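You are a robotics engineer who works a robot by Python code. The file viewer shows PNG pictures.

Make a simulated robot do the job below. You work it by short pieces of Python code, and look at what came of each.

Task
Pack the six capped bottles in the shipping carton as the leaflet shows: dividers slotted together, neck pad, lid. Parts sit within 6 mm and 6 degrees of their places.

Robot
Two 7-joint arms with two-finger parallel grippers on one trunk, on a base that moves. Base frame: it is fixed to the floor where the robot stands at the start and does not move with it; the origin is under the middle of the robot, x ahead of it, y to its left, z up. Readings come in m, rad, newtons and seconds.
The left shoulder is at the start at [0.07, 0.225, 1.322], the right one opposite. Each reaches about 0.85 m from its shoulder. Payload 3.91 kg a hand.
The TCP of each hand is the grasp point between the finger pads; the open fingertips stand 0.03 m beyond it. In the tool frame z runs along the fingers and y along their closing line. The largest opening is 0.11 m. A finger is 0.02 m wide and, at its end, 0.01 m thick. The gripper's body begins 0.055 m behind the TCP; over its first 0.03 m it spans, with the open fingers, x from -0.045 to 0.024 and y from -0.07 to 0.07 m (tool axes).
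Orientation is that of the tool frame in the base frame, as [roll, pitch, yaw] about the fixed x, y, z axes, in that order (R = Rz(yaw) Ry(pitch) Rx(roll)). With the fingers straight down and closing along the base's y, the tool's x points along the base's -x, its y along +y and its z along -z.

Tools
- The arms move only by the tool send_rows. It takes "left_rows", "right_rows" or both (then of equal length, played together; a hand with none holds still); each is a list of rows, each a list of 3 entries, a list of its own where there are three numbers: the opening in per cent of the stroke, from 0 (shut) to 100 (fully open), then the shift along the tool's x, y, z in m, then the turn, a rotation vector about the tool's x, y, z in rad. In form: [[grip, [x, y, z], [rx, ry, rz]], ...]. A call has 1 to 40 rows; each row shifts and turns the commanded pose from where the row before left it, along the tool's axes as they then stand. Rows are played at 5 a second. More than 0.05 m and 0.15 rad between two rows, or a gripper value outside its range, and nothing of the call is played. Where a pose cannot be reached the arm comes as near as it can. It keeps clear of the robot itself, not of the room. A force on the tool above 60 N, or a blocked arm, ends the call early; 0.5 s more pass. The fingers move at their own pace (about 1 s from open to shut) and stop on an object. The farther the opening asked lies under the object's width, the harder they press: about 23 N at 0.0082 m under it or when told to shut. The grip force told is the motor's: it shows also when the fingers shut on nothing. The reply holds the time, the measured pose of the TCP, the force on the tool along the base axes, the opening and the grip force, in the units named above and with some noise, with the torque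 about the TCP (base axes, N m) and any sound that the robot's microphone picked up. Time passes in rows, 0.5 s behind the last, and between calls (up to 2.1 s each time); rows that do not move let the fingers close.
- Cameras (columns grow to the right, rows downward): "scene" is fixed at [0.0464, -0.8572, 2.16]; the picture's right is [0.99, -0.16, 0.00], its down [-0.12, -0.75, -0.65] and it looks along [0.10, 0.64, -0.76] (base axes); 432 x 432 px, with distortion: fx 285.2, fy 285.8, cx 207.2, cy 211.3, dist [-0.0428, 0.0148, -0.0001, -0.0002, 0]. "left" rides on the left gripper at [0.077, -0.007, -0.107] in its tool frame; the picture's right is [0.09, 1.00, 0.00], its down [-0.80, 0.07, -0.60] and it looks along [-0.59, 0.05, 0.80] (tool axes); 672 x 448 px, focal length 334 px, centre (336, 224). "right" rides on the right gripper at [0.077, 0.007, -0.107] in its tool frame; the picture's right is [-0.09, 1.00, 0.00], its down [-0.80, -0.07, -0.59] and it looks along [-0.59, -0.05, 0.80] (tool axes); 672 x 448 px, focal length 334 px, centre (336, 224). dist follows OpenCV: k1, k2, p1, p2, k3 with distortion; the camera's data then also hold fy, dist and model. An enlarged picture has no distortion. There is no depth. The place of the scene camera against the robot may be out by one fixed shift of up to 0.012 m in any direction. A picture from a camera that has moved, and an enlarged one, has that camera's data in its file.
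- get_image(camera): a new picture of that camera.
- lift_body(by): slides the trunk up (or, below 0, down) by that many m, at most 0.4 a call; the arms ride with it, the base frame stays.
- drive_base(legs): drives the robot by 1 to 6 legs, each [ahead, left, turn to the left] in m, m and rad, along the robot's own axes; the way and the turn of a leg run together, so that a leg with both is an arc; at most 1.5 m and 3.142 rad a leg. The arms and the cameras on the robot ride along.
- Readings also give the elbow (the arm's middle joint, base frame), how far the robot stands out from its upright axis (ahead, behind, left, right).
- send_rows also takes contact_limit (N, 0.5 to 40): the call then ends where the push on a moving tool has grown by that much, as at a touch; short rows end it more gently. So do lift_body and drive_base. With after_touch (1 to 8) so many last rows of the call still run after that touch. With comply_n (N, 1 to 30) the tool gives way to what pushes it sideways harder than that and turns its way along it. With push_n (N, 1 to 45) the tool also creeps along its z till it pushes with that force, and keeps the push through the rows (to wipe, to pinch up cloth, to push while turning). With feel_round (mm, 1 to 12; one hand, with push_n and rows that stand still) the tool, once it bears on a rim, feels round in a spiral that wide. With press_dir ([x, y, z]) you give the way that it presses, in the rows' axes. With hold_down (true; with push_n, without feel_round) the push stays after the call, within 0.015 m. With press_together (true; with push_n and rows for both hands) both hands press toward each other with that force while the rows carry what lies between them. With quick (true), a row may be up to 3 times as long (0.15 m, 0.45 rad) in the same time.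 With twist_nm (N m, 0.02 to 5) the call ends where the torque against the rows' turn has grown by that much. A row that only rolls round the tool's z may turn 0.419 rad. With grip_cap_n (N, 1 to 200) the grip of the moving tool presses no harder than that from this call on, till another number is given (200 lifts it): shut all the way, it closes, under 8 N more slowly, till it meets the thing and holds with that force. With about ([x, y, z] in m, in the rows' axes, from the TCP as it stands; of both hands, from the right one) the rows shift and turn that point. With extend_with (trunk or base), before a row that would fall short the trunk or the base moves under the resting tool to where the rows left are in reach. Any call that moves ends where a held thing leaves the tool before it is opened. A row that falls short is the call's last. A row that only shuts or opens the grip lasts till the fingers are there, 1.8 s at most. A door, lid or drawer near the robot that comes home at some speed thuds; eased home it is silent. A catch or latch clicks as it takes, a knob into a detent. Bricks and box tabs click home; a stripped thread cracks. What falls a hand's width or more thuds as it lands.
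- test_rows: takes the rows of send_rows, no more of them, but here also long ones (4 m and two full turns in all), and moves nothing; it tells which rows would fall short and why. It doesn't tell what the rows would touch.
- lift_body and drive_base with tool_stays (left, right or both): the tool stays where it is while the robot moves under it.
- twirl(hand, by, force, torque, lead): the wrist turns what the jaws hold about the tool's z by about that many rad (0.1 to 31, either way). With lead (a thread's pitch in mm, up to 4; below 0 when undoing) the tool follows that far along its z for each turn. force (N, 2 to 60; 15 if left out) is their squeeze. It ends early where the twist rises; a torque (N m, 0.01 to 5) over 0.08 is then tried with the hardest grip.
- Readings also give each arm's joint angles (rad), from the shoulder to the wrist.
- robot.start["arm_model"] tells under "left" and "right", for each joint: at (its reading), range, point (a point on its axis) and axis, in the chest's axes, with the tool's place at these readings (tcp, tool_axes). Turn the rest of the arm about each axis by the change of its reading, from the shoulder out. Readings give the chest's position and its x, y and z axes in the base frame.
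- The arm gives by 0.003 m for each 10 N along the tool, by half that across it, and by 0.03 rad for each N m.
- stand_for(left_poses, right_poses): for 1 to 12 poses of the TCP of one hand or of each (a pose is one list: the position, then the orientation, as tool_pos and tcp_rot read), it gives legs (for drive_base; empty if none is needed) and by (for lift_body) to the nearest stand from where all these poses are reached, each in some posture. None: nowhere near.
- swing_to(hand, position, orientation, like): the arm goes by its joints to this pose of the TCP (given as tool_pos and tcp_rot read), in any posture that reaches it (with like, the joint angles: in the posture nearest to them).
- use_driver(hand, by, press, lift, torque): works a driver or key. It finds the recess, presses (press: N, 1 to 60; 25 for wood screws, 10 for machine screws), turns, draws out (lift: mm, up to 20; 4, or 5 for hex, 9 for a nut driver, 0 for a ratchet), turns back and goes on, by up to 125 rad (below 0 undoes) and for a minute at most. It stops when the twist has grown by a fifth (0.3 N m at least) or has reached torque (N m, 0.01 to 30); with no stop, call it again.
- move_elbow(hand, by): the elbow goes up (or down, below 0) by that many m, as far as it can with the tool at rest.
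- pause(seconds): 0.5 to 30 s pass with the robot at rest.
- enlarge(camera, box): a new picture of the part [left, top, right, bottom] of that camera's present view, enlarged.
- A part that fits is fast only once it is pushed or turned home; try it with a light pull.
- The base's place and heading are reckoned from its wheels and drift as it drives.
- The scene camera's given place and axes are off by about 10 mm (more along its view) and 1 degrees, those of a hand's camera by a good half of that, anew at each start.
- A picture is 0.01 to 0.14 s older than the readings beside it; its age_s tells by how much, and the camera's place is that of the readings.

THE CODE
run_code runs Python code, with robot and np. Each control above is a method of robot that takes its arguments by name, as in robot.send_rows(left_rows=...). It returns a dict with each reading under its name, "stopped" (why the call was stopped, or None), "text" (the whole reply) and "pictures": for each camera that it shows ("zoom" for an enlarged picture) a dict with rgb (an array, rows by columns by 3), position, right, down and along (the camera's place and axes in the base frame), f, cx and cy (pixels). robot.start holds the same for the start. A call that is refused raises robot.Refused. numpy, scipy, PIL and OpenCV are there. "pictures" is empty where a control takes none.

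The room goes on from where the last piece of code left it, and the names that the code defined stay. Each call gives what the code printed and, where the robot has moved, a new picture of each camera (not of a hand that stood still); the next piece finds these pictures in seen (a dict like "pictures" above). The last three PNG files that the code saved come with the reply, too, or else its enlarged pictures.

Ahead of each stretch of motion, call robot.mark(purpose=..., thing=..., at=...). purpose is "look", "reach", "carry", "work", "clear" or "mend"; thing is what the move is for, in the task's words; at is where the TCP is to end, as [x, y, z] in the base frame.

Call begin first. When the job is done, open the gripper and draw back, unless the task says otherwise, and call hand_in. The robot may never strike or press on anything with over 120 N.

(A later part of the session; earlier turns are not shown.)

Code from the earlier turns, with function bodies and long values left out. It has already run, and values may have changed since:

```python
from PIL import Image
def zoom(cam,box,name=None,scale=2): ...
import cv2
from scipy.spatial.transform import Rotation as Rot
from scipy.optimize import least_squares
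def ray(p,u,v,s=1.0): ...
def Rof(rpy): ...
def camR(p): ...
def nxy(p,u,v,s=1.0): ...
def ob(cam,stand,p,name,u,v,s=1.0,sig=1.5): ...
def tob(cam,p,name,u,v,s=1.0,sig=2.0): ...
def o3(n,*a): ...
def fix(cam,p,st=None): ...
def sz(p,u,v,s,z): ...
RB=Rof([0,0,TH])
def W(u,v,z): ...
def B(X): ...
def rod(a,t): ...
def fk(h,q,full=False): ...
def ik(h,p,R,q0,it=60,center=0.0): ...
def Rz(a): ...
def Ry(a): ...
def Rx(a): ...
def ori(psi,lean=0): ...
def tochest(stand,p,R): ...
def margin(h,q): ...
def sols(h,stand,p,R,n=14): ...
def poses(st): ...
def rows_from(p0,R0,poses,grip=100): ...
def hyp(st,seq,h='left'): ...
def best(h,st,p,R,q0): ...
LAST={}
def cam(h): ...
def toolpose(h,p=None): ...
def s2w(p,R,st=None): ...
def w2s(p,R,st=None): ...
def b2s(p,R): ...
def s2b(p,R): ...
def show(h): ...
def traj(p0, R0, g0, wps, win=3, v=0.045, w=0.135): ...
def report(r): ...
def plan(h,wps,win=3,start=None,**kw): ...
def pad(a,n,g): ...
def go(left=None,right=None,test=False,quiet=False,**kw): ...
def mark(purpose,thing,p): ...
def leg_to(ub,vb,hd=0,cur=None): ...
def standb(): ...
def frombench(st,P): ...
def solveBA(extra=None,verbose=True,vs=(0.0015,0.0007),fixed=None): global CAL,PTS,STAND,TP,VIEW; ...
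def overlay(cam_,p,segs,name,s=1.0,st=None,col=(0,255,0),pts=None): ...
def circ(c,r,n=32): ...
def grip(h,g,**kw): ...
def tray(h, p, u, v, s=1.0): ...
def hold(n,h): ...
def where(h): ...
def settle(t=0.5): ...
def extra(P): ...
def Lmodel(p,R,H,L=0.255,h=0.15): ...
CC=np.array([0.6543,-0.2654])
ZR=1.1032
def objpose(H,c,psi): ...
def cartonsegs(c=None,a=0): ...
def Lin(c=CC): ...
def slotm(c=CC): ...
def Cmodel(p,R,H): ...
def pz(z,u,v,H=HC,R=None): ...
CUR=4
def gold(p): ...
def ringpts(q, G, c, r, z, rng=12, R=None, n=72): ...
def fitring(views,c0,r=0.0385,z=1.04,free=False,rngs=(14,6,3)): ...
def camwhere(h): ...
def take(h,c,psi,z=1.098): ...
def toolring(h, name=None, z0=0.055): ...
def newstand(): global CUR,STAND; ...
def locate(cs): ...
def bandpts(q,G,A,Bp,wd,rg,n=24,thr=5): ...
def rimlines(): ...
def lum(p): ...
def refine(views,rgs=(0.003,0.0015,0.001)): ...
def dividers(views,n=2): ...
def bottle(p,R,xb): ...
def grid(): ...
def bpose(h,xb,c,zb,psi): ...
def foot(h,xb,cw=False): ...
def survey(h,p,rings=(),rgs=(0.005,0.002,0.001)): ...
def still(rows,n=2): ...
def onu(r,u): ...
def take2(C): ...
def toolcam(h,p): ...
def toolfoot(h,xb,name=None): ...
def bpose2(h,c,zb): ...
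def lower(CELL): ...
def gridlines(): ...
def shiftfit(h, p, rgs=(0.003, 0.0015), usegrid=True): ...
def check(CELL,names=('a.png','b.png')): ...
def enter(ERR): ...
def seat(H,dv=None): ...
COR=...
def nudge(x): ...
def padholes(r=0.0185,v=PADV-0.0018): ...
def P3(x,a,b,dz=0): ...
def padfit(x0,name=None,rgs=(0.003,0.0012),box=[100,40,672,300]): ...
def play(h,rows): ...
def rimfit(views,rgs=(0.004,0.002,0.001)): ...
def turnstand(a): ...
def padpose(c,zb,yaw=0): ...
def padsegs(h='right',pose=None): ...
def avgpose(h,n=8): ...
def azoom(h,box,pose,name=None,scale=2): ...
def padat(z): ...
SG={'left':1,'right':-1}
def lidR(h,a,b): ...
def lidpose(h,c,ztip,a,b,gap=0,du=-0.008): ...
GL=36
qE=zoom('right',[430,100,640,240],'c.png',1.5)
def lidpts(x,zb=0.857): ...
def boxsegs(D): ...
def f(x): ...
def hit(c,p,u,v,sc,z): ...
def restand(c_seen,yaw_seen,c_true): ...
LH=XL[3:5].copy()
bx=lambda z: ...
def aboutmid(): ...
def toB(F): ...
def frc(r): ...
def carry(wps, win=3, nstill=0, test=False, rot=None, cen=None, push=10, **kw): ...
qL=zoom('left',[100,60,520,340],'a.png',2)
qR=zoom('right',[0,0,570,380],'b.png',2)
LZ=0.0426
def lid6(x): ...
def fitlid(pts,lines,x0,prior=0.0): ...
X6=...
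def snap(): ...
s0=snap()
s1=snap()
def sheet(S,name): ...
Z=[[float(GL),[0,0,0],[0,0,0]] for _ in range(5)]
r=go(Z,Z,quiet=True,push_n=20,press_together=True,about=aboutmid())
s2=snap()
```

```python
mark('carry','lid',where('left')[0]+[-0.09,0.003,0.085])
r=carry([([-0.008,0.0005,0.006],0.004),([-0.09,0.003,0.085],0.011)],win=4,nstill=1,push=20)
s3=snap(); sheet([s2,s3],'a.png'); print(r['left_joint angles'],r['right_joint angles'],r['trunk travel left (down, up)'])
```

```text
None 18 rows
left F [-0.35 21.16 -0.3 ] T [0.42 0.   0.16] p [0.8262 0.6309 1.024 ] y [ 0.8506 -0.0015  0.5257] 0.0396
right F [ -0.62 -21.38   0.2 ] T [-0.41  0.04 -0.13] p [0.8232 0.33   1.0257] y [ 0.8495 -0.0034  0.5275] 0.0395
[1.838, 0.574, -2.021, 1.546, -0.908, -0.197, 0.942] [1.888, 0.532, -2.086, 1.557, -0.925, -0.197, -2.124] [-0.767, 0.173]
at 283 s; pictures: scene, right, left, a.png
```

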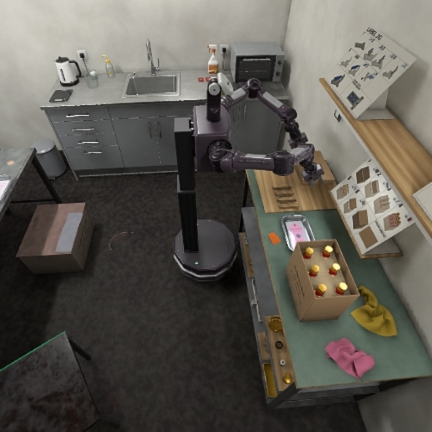

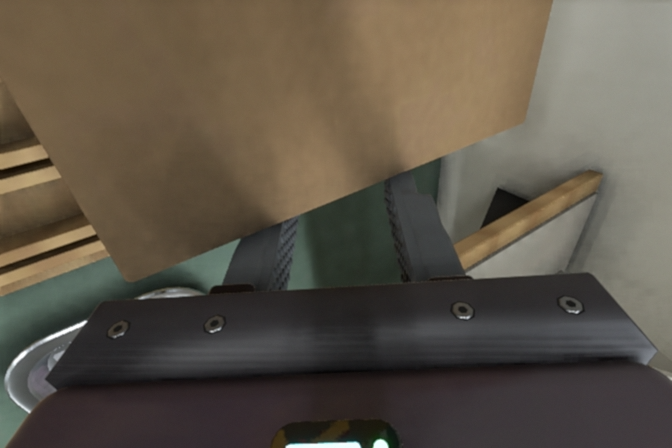

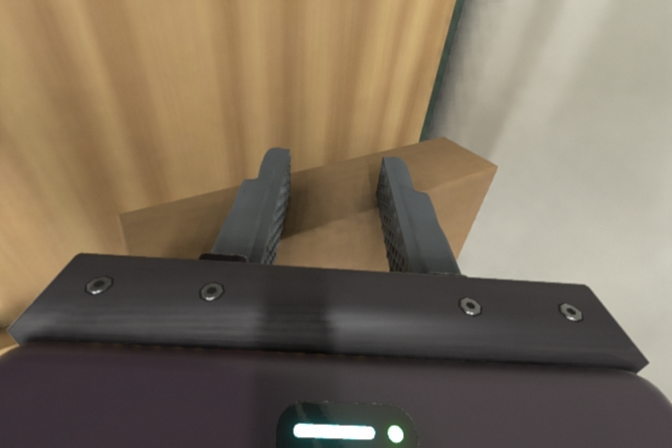

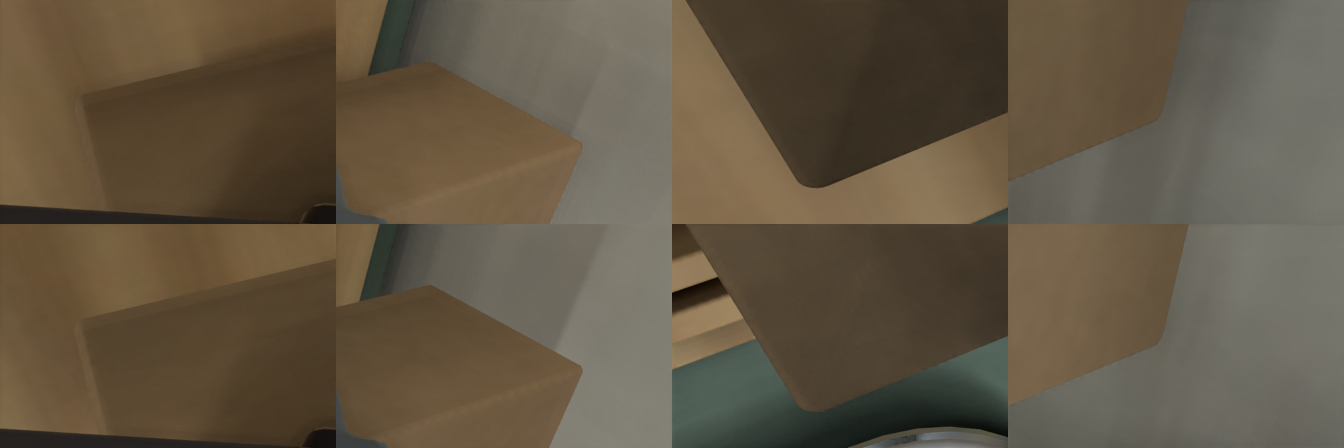

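```python
for uv in ((185,500),(600,560),(1008,618)):
    o,d=ray(fix('right',qE),uv[0]/1.5,uv[1]/1.5); o,d=B(o),B(d); print(o+d*(0.2415-o[1])/d[1])
mark('carry','lid',[0.633,-0.113,1.19])
r=robot.lift_body(by=0.16); LAST.update(r); print(r['stopped']); frc(r)
s4=snap(); sheet([s3,s4],'a.png'); print(standb())
```

```text
[0.8834 0.2415 1.0181]
[0.9133 0.2415 1.0648]
[0.9381 0.2415 1.103 ]
None
left F [ 1.01 20.14  0.  ] T [0.41 0.03 0.21] p [0.8262 0.6298 1.182 ] y [ 0.8513 -0.0005  0.5247] 0.0396
right F [ -1.72 -21.53  -0.5 ] T [-0.43 -0.01 -0.03] p [0.8238 0.3296 1.1849] y [ 0.8506 -0.0027  0.5257] 0.0395
(np.float64(0.17748181455776138), np.float64(0.4817544593098731), np.float64(0.17957364867012482), np.float64(1.4314))
at 286 s; pictures: scene, right, left, a.png
```

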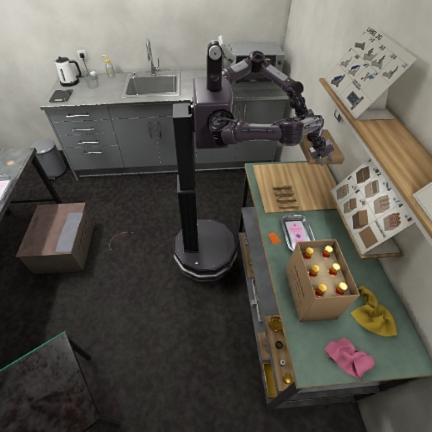

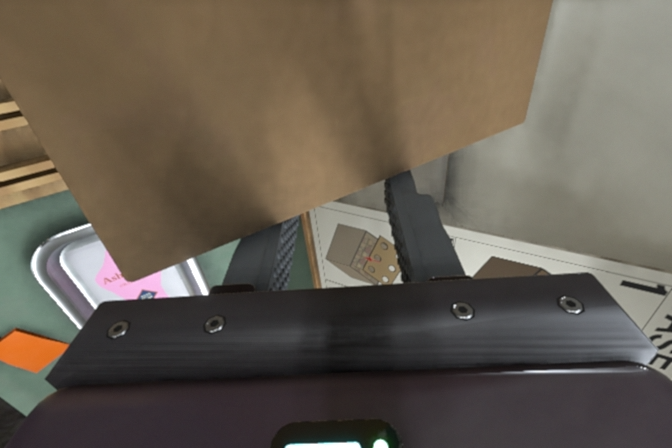

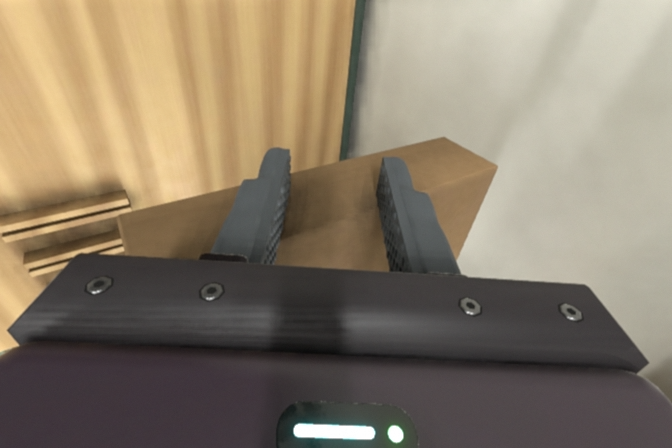

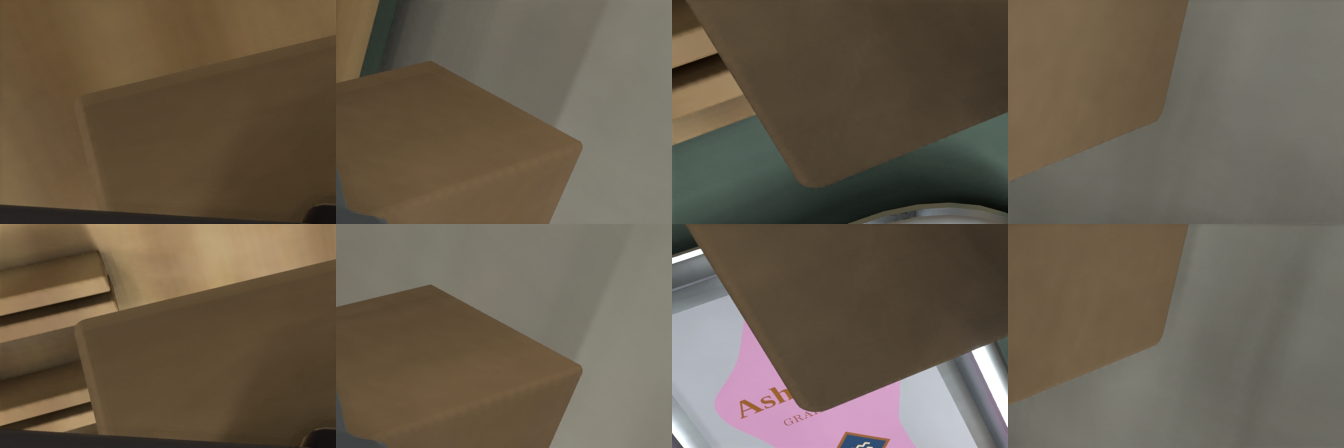

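```python
lg=leg_to(-0.0156,-0.2665,0.6); lg=[lg[0]*0.985,lg[1]*0.983,lg[2]]; print(lg)
r=robot.drive_base(legs=[lg]); LAST.update(r); print(r['stopped']); r=settle(); newstand(); frc(r); print(standb())
s5=snap(); sheet([s4,s5],'a.png')
qL=cam('left'); overlay('left',qL,cartonsegs(),'b.png',2); qS=zoom('scene',[270,205,370,305],'c.png',2.4)
```

```text
[-0.19519565178119563, -0.734227552355088, 0.007337824092852774]
None
left F [ 0.45 21.24 -1.6 ] T [0.45 0.05 0.12] p [ 0.6291 -0.0955  1.1834] y [ 0.8492 -0.0074  0.528 ] 0.0396
right F [ -0.8 -20.6  -0.5] T [-0.44  0.02 -0.03] p [ 0.6242 -0.3959  1.1854] y [ 0.8488 -0.0108  0.5286] 0.0395
(np.float64(-0.019059103401926715), np.float64(-0.2379353124442926), np.float64(-0.6225672645130281), np.float64(1.4315))
at 312 s; pictures: scene, right, left, a.png, b.png, c.png
```

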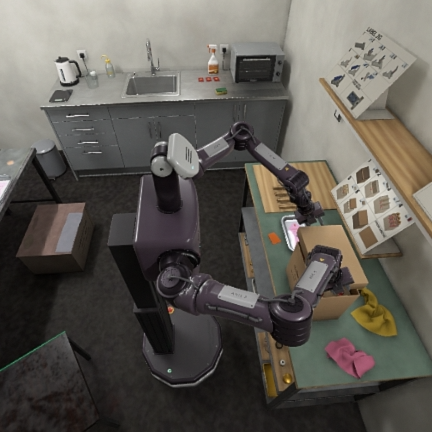

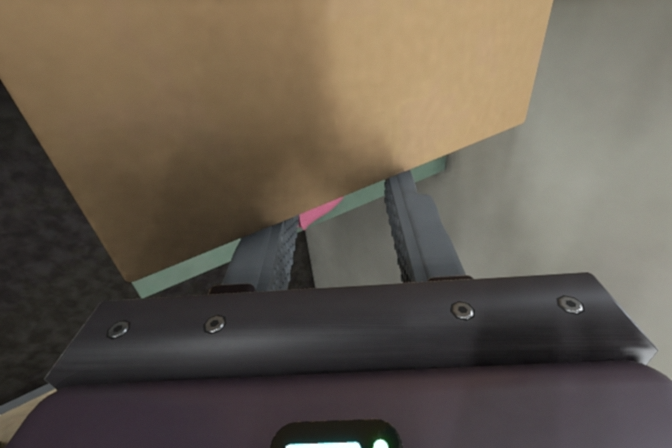

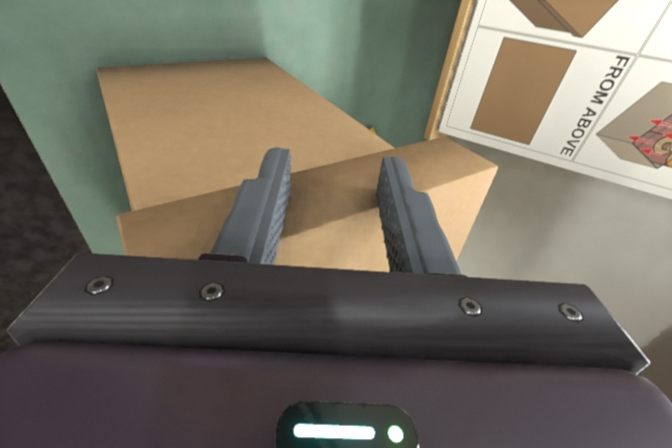

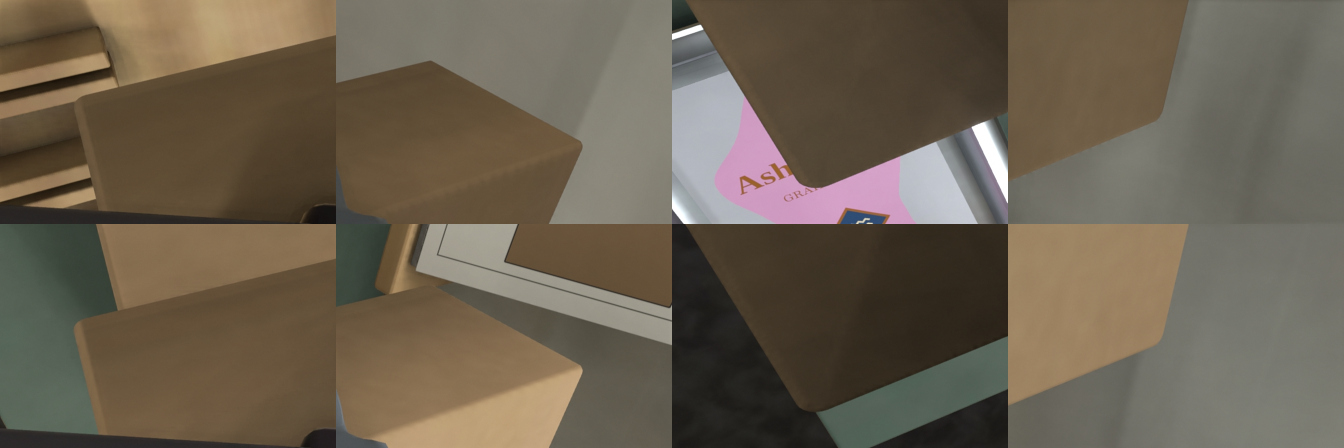

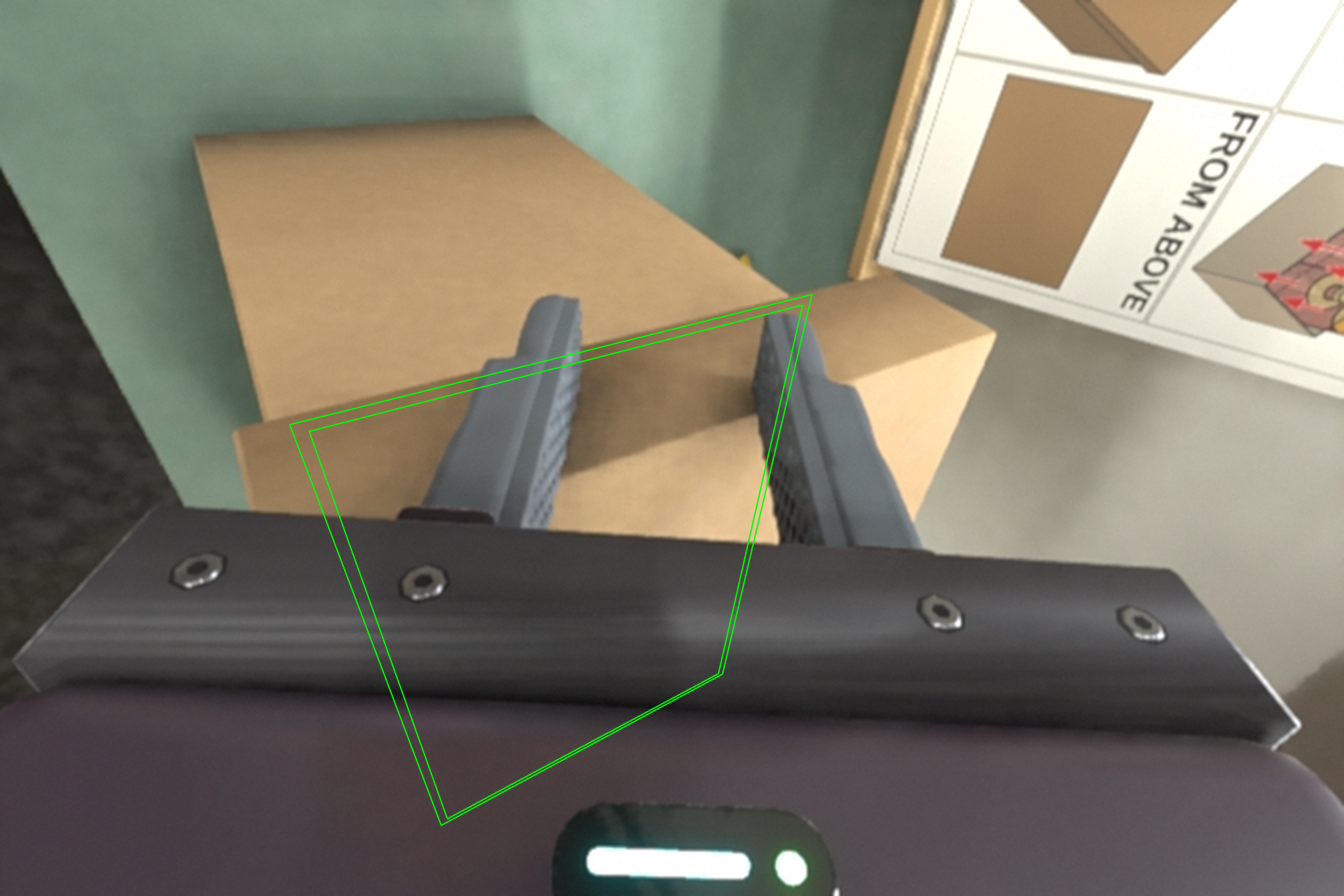

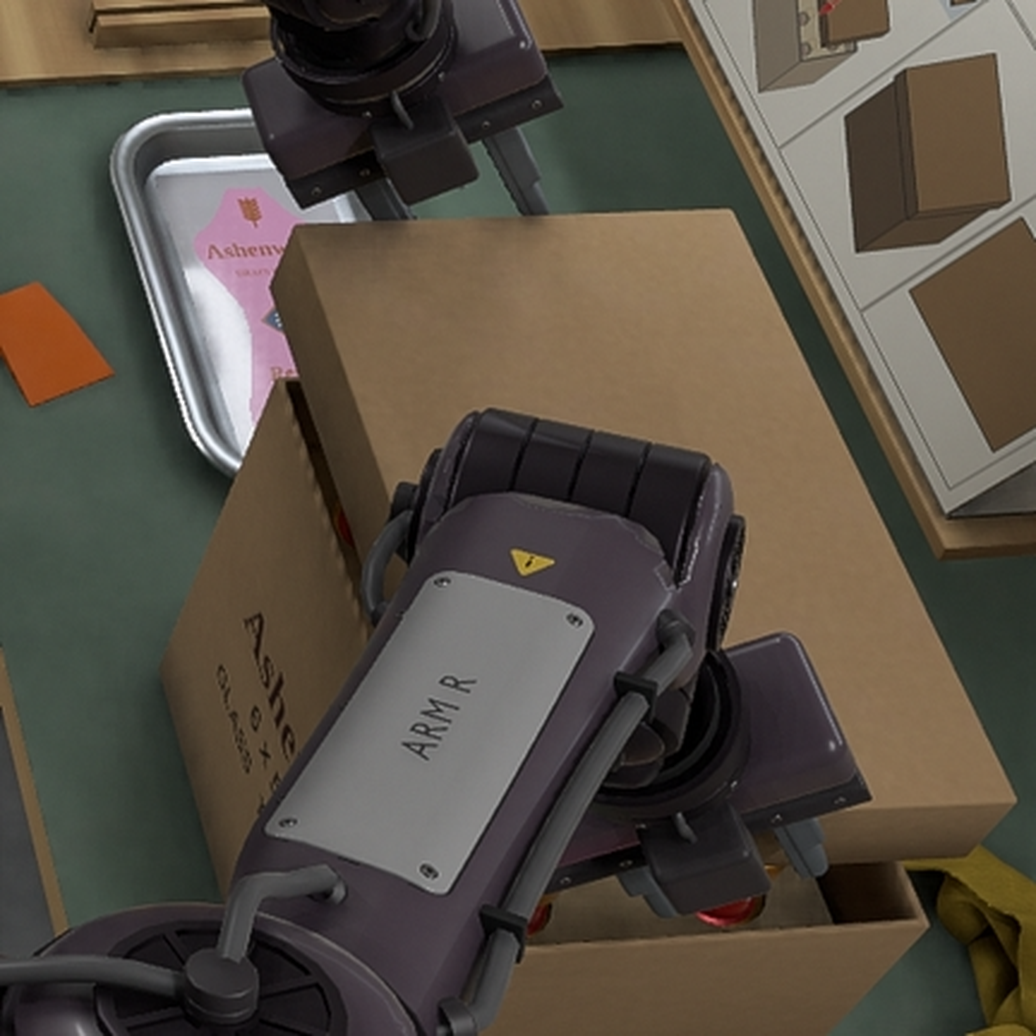

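```python
qa=zoom('left',[80,45,305,195],'a.png',2); qb=zoom('left',[100,180,190,240]); qc=zoom('left',[350,115,515,225])
Image.fromarray(np.vstack([np.hstack([qb['rgb'],qc['rgb']]),np.hstack([s5['right2']['rgb'],s5['right']['rgb']])])).save('b.png')
qS1=zoom('scene',[285,215,357,287]); qS2=zoom('scene',[305,240,377,312])
Image.fromarray(np.hstack([cv2.resize(q['rgb'],(864,864),interpolation=cv2.INTER_LANCZOS4) for q in (qS1,qS2)])).save('c.png')
```

```text
at 312 s; pictures: a.png, b.png, c.png
```

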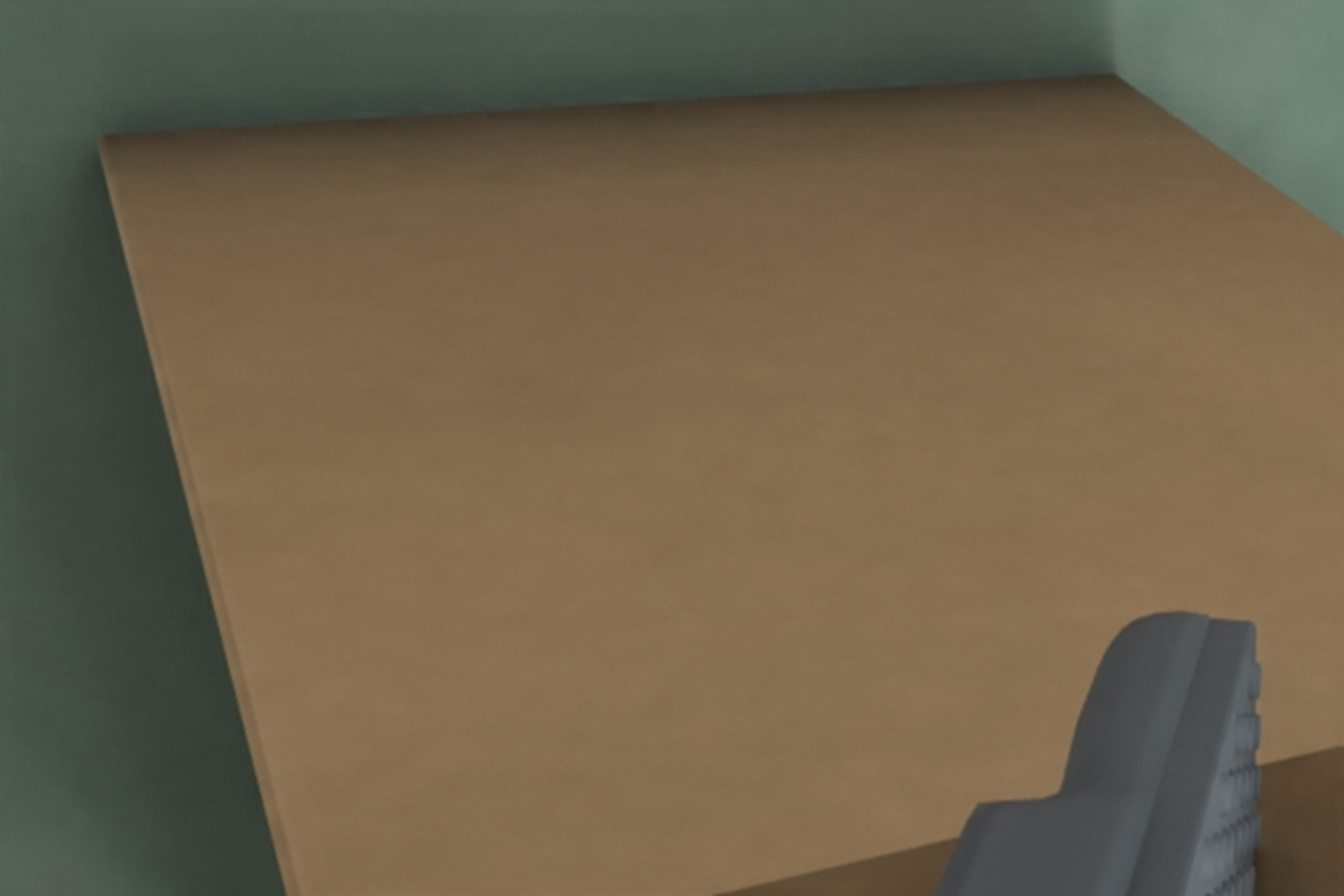

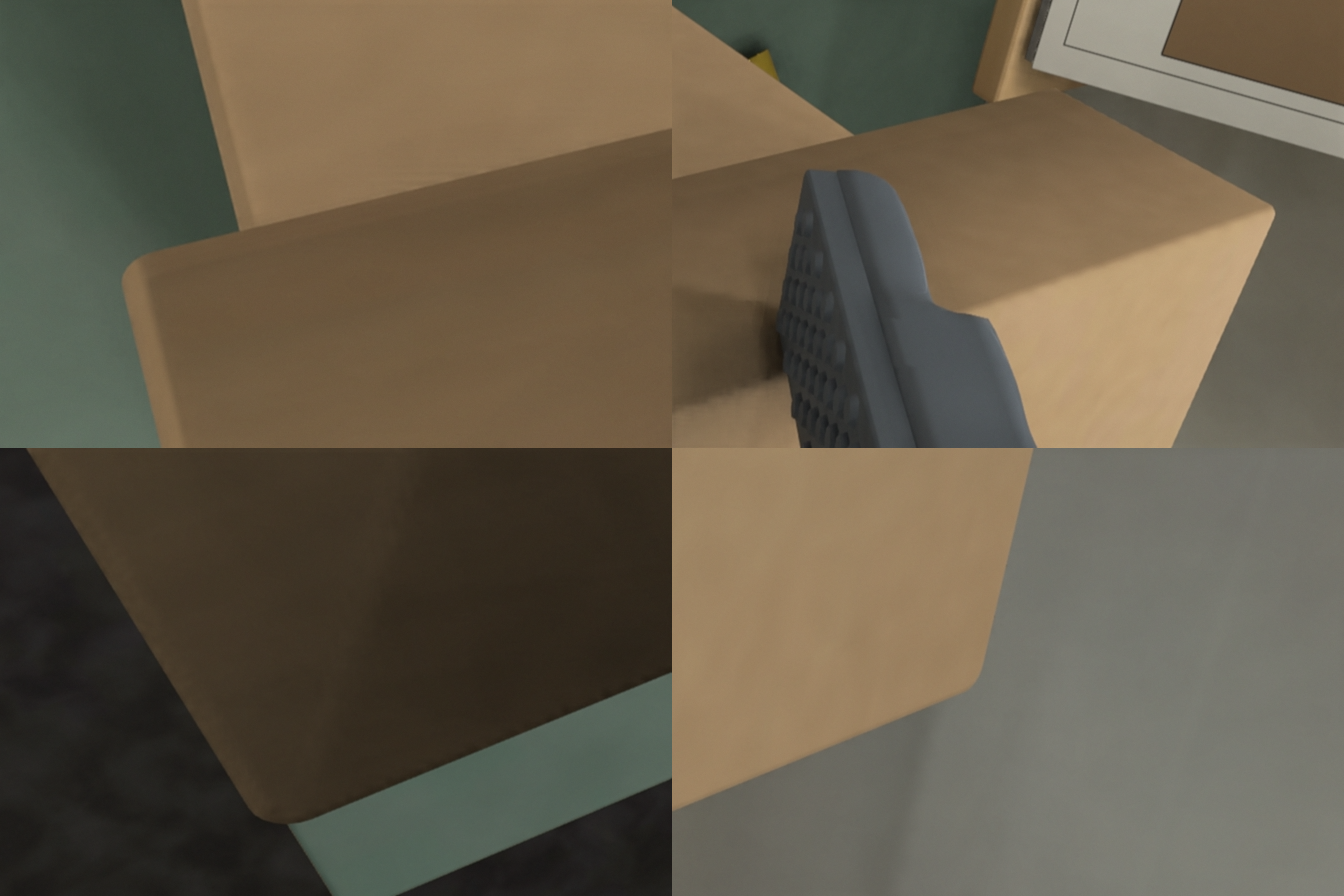

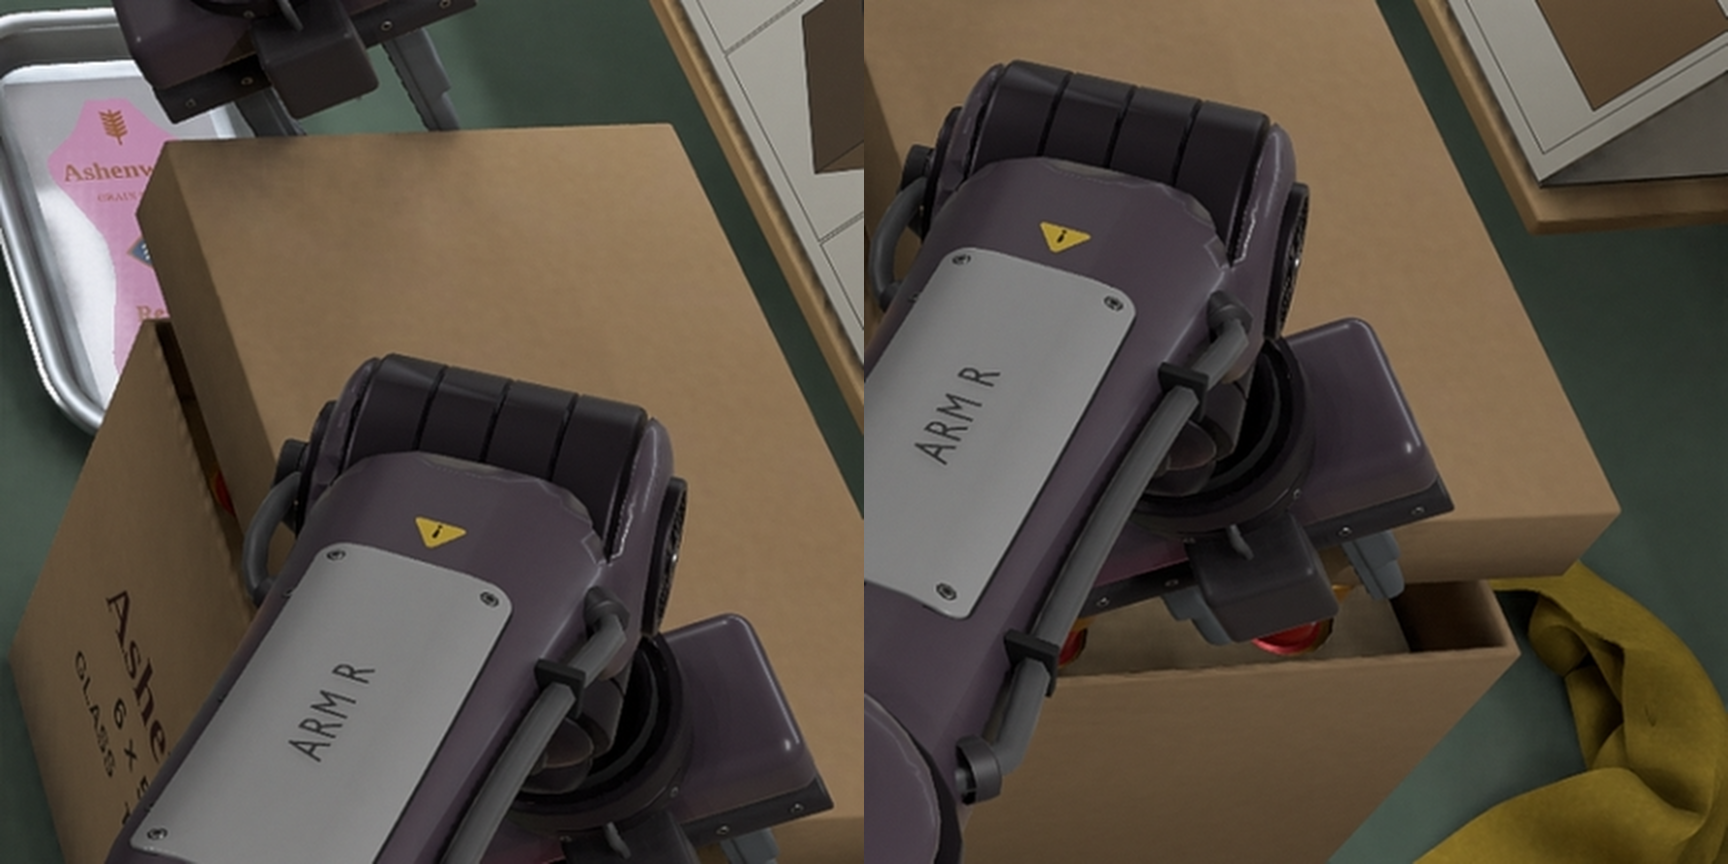

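```python
CART={**{'cT'+k:np.array(v) for k,v in COR.items()},**{'cB'+k:np.array([v[0],v[1],0.849]) for k,v in COR.items()}}
def joint(pts,lines,x0,setstand=True,sst=(0.02,0.02,0.02)):
    s0=STAND[CUR].copy(); cc=RB@np.r_[CC,0]
    def st(y):
        Q=Rof([0,0,y[2]]); t=Q@(np.r_[s0[:2],0]-cc)+cc+RB@np.r_[y[:2],0]; return np.array([t[0],t[1],s0[2]+y[2]])
    IX={'left':9,'right':15,'scene':21}
    def f(x):
        STAND[CUR]=st(x[6:9]); D={**lid6(x),**CART}; e=[]
        def rr(c,p,sc,u,v):
            o,d=ray(fix(c,p),u/sc,v/sc); o,d=B(o),B(d); k=IX[c]; return o+x[k:k+3],Rot.from_rotvec(x[k+3:k+6]).apply(d/np.linalg.norm(d))
        for c,p,sc,n,u,v in pts:
            o,d=rr(c,p,sc,u,v); w=D[n]-o; e+=list((w-d*(w@d))/(0.0007 if c=='scene' else 0.0004))
        for c,p,sc,n1,n2,u,v in lines:
            o,d=rr(c,p,sc,u,v); nn=np.cross(d,D[n2]-D[n1]); e.append((D[n1]-o)@nn/np.linalg.norm(nn)/(0.0007 if c=='scene' else 0.0003))
        f.n=len(e)
        return np.r_[e,x[6:9]/sst,x[9:21]/np.tile([0.0012]*3+[0.003]*3,2),x[21:27]/([0.002]*3+[0.002]*3)]
    s=least_squares(f,np.r_[x0,np.zeros(21)],x_scale=0.001,loss='soft_l1'); x=s.x; f(x)
    if not setstand: STAND[CUR]=s0
    sd=np.sqrt(np.diag(np.linalg.inv(s.jac.T@s.jac)))
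    print('lid - carton mm',np.round((x[:3]-np.r_[CC,ZR])*1000,1),'rot mrad',np.round(x[3:6]*1000,1),'sd',np.round(sd[:6]*1000,1))
    print('stand',np.round(x[6:9]*1000,1),'L',np.round(x[9:15]*1000,1),'R',np.round(x[15:21]*1000,1),'S',np.round(x[21:]*1000,1),'max res',np.round(np.abs(s.fun[:f.n]).max(),1))
    return x[:6]
r2,r1=s5['right2'],s5['right']
pts=[('left',qa,2,'cBnl',97,135),('left',qa,2,'cBfl',1116,73),('left',qb,1,'Bnl',117,260),('left',qc,1,'Bfl',386,87),('left',qc,1,'Tfl',606,209),
     ('right',r2,1,'Tnr',268,384),('right',r1,1,'Tfr',307,238),
     ('scene',qS1,2,'Tnl',167,141),('scene',qS1,2,'Tfl',672,123),('scene',qS1,2,'Bnl',135,211),('scene',qS1,2,'cTnl',145,319),
     ('scene',qS2,2,'Tfr',757,511),('scene',qS2,2,'Bfr',696,575),('scene',qS2,2,'cTfr',657,654)]
lines=[('left',qa,2,'cBnl','cTnl',286,895),('left',qa,2,'cBfl','cTfl',1343,235),('left',qb,1,'cBnl','cTnl',240,231),('left',qc,1,'cBfl','cTfl',181,135),('left',qc,1,'cBfl','cTfl',0,7),
       ('left',qb,1,'Bnl','Bfl',671,129),('left',qb,1,'Bnl','Tnl',160,447),('left',qc,1,'Bnl','Bfl',0,179),('left',qc,1,'Tfl','Tfr',500,447),
       ('right',r2,1,'Tnr','Tnl',28,0),('right',r2,1,'Tnr','Tfr',671,224),('right',r1,1,'Tfr','Tfl',360,0),('right',r1,1,'Tnr','Tfr',0,361)]
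x0=np.array([0.65,-0.246,1.134,-0.017,0.011,-0.01])
print('without scene'); joint([p for p in pts if p[0]!='scene'],lines,x0,False)
print('all'); X6=joint(pts,lines,x0); print(standb()); show('left'); show('right')
```

```text
without scene
lid - carton mm [ 2.2 17.6 32.5] rot mrad [-18.   14.6  -5.1] sd [1.  0.8 1.  5.3 9.7 7.4]
stand [ 7.1  1.7 12. ] L [ 0.1  0.4  0.1 -1.4  1.8  0.2] R [-0.  -0.4  0.1 -0.2  0.3  0.1] S [0. 0. 0. 0. 0. 0.] max res 0.5
all
lid - carton mm [ 1.  18.5 33.2] rot mrad [-19.2  23.7 -13.3] sd [0.4 0.4 0.7 4.4 4.2 2.9]
stand [6.  2.1 9.6] L [ 0.7  0.3 -0.4 -2.7  1.4  1.3] R [-0.6 -0.3  0.3 -0.2  0.7  0.1] S [-1.4 -2.1  4.   0.2  0.4 -0.2] max res 1.6
(np.float64(-0.013304195841798733), np.float64(-0.24223257960483266), np.float64(-0.07497154875410758), np.float64(1.4315))
left bench [ 0.6334 -0.0936  1.1834] psi -91.66 z-axis [ 0.5272 -0.0559 -0.8479]
right bench [ 0.6314 -0.394   1.1854] psi -89.98 z-axis [ 0.5287  0.0052 -0.8488]
at 312 s; pictures: none, as the robot has not moved
```

```python
def movelid(d,w,prof,push=20,**kw):
    # d: shift of the lid's bottom centre, w: turn about it (bench axes); prof: list of (share of xy and turn, share of z)
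    P={h:where(h) for h in SG}; m=(P['left'][0]+P['right'][0])/2; d=np.array(d,float); w=np.array(w,float)
    dm=d-np.cross(w,X6[:3]-m); rows={h:[] for h in SG}
    for a,b in prof:
        for h in SG:
            R=P[h][1]; rows[h].append([float(GL),(R.T@(dm*[a,a,b])).tolist(),(R.T@w*a).tolist()])
    r=go(**rows,quiet=True,push_n=push,press_together=True,about=aboutmid(),**kw); print(r['stopped']); frc(r); return r
X6[3:]=[-0.0185,0.018,-0.008]
d=np.r_[CC,ZR+0.008]-X6[:3]+[-0.0005,0.0004,0]; print(d)
wa=np.array([1,2,3,3,2,1,0,0,0,0.]); wb=np.array([0.5,1,2,3,3,3,2,1,0,0])
mark('carry','lid',where('left')[0]+d)
r=movelid(d,-X6[3:],list(zip(wa/wa.sum(),wb/wb.sum())))
s6=snap(); 
qa=zoom('left',[80,45,305,195],'a.png',2); qb=zoom('left',[100,180,190,240]); qc=zoom('left',[350,115,515,225]); r2,r1=s6['right2'],s6['right']
Image.fromarray(np.vstack([np.hstack([qb['rgb'],qc['rgb']]),np.hstack([r2['rgb'],r1['rgb']])])).save('b.png')
qS1=zoom('scene',[285,215,357,287]); qS2=zoom('scene',[305,240,377,312])
Image.fromarray(np.hstack([cv2.resize(q['rgb'],(864,864),interpolation=cv2.INTER_LANCZOS4) for q in (qS1,qS2)])).save('c.png')
```

```text
[-0.0015 -0.0181 -0.0252]
None
left F [ 0.42 21.39 -1.  ] T [0.45 0.05 0.12] p [ 0.6301 -0.113   1.1608] y [ 0.8425 -0.0022  0.5388] 0.0396
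right F [ -0.62 -20.1   -0.9 ] T [-0.39 -0.06 -0.01] p [ 0.6306 -0.4136  1.1575] y [ 0.8404 -0.0046  0.5419] 0.0395
at 314 s; pictures: scene, right, left, a.png, b.png, c.png
```

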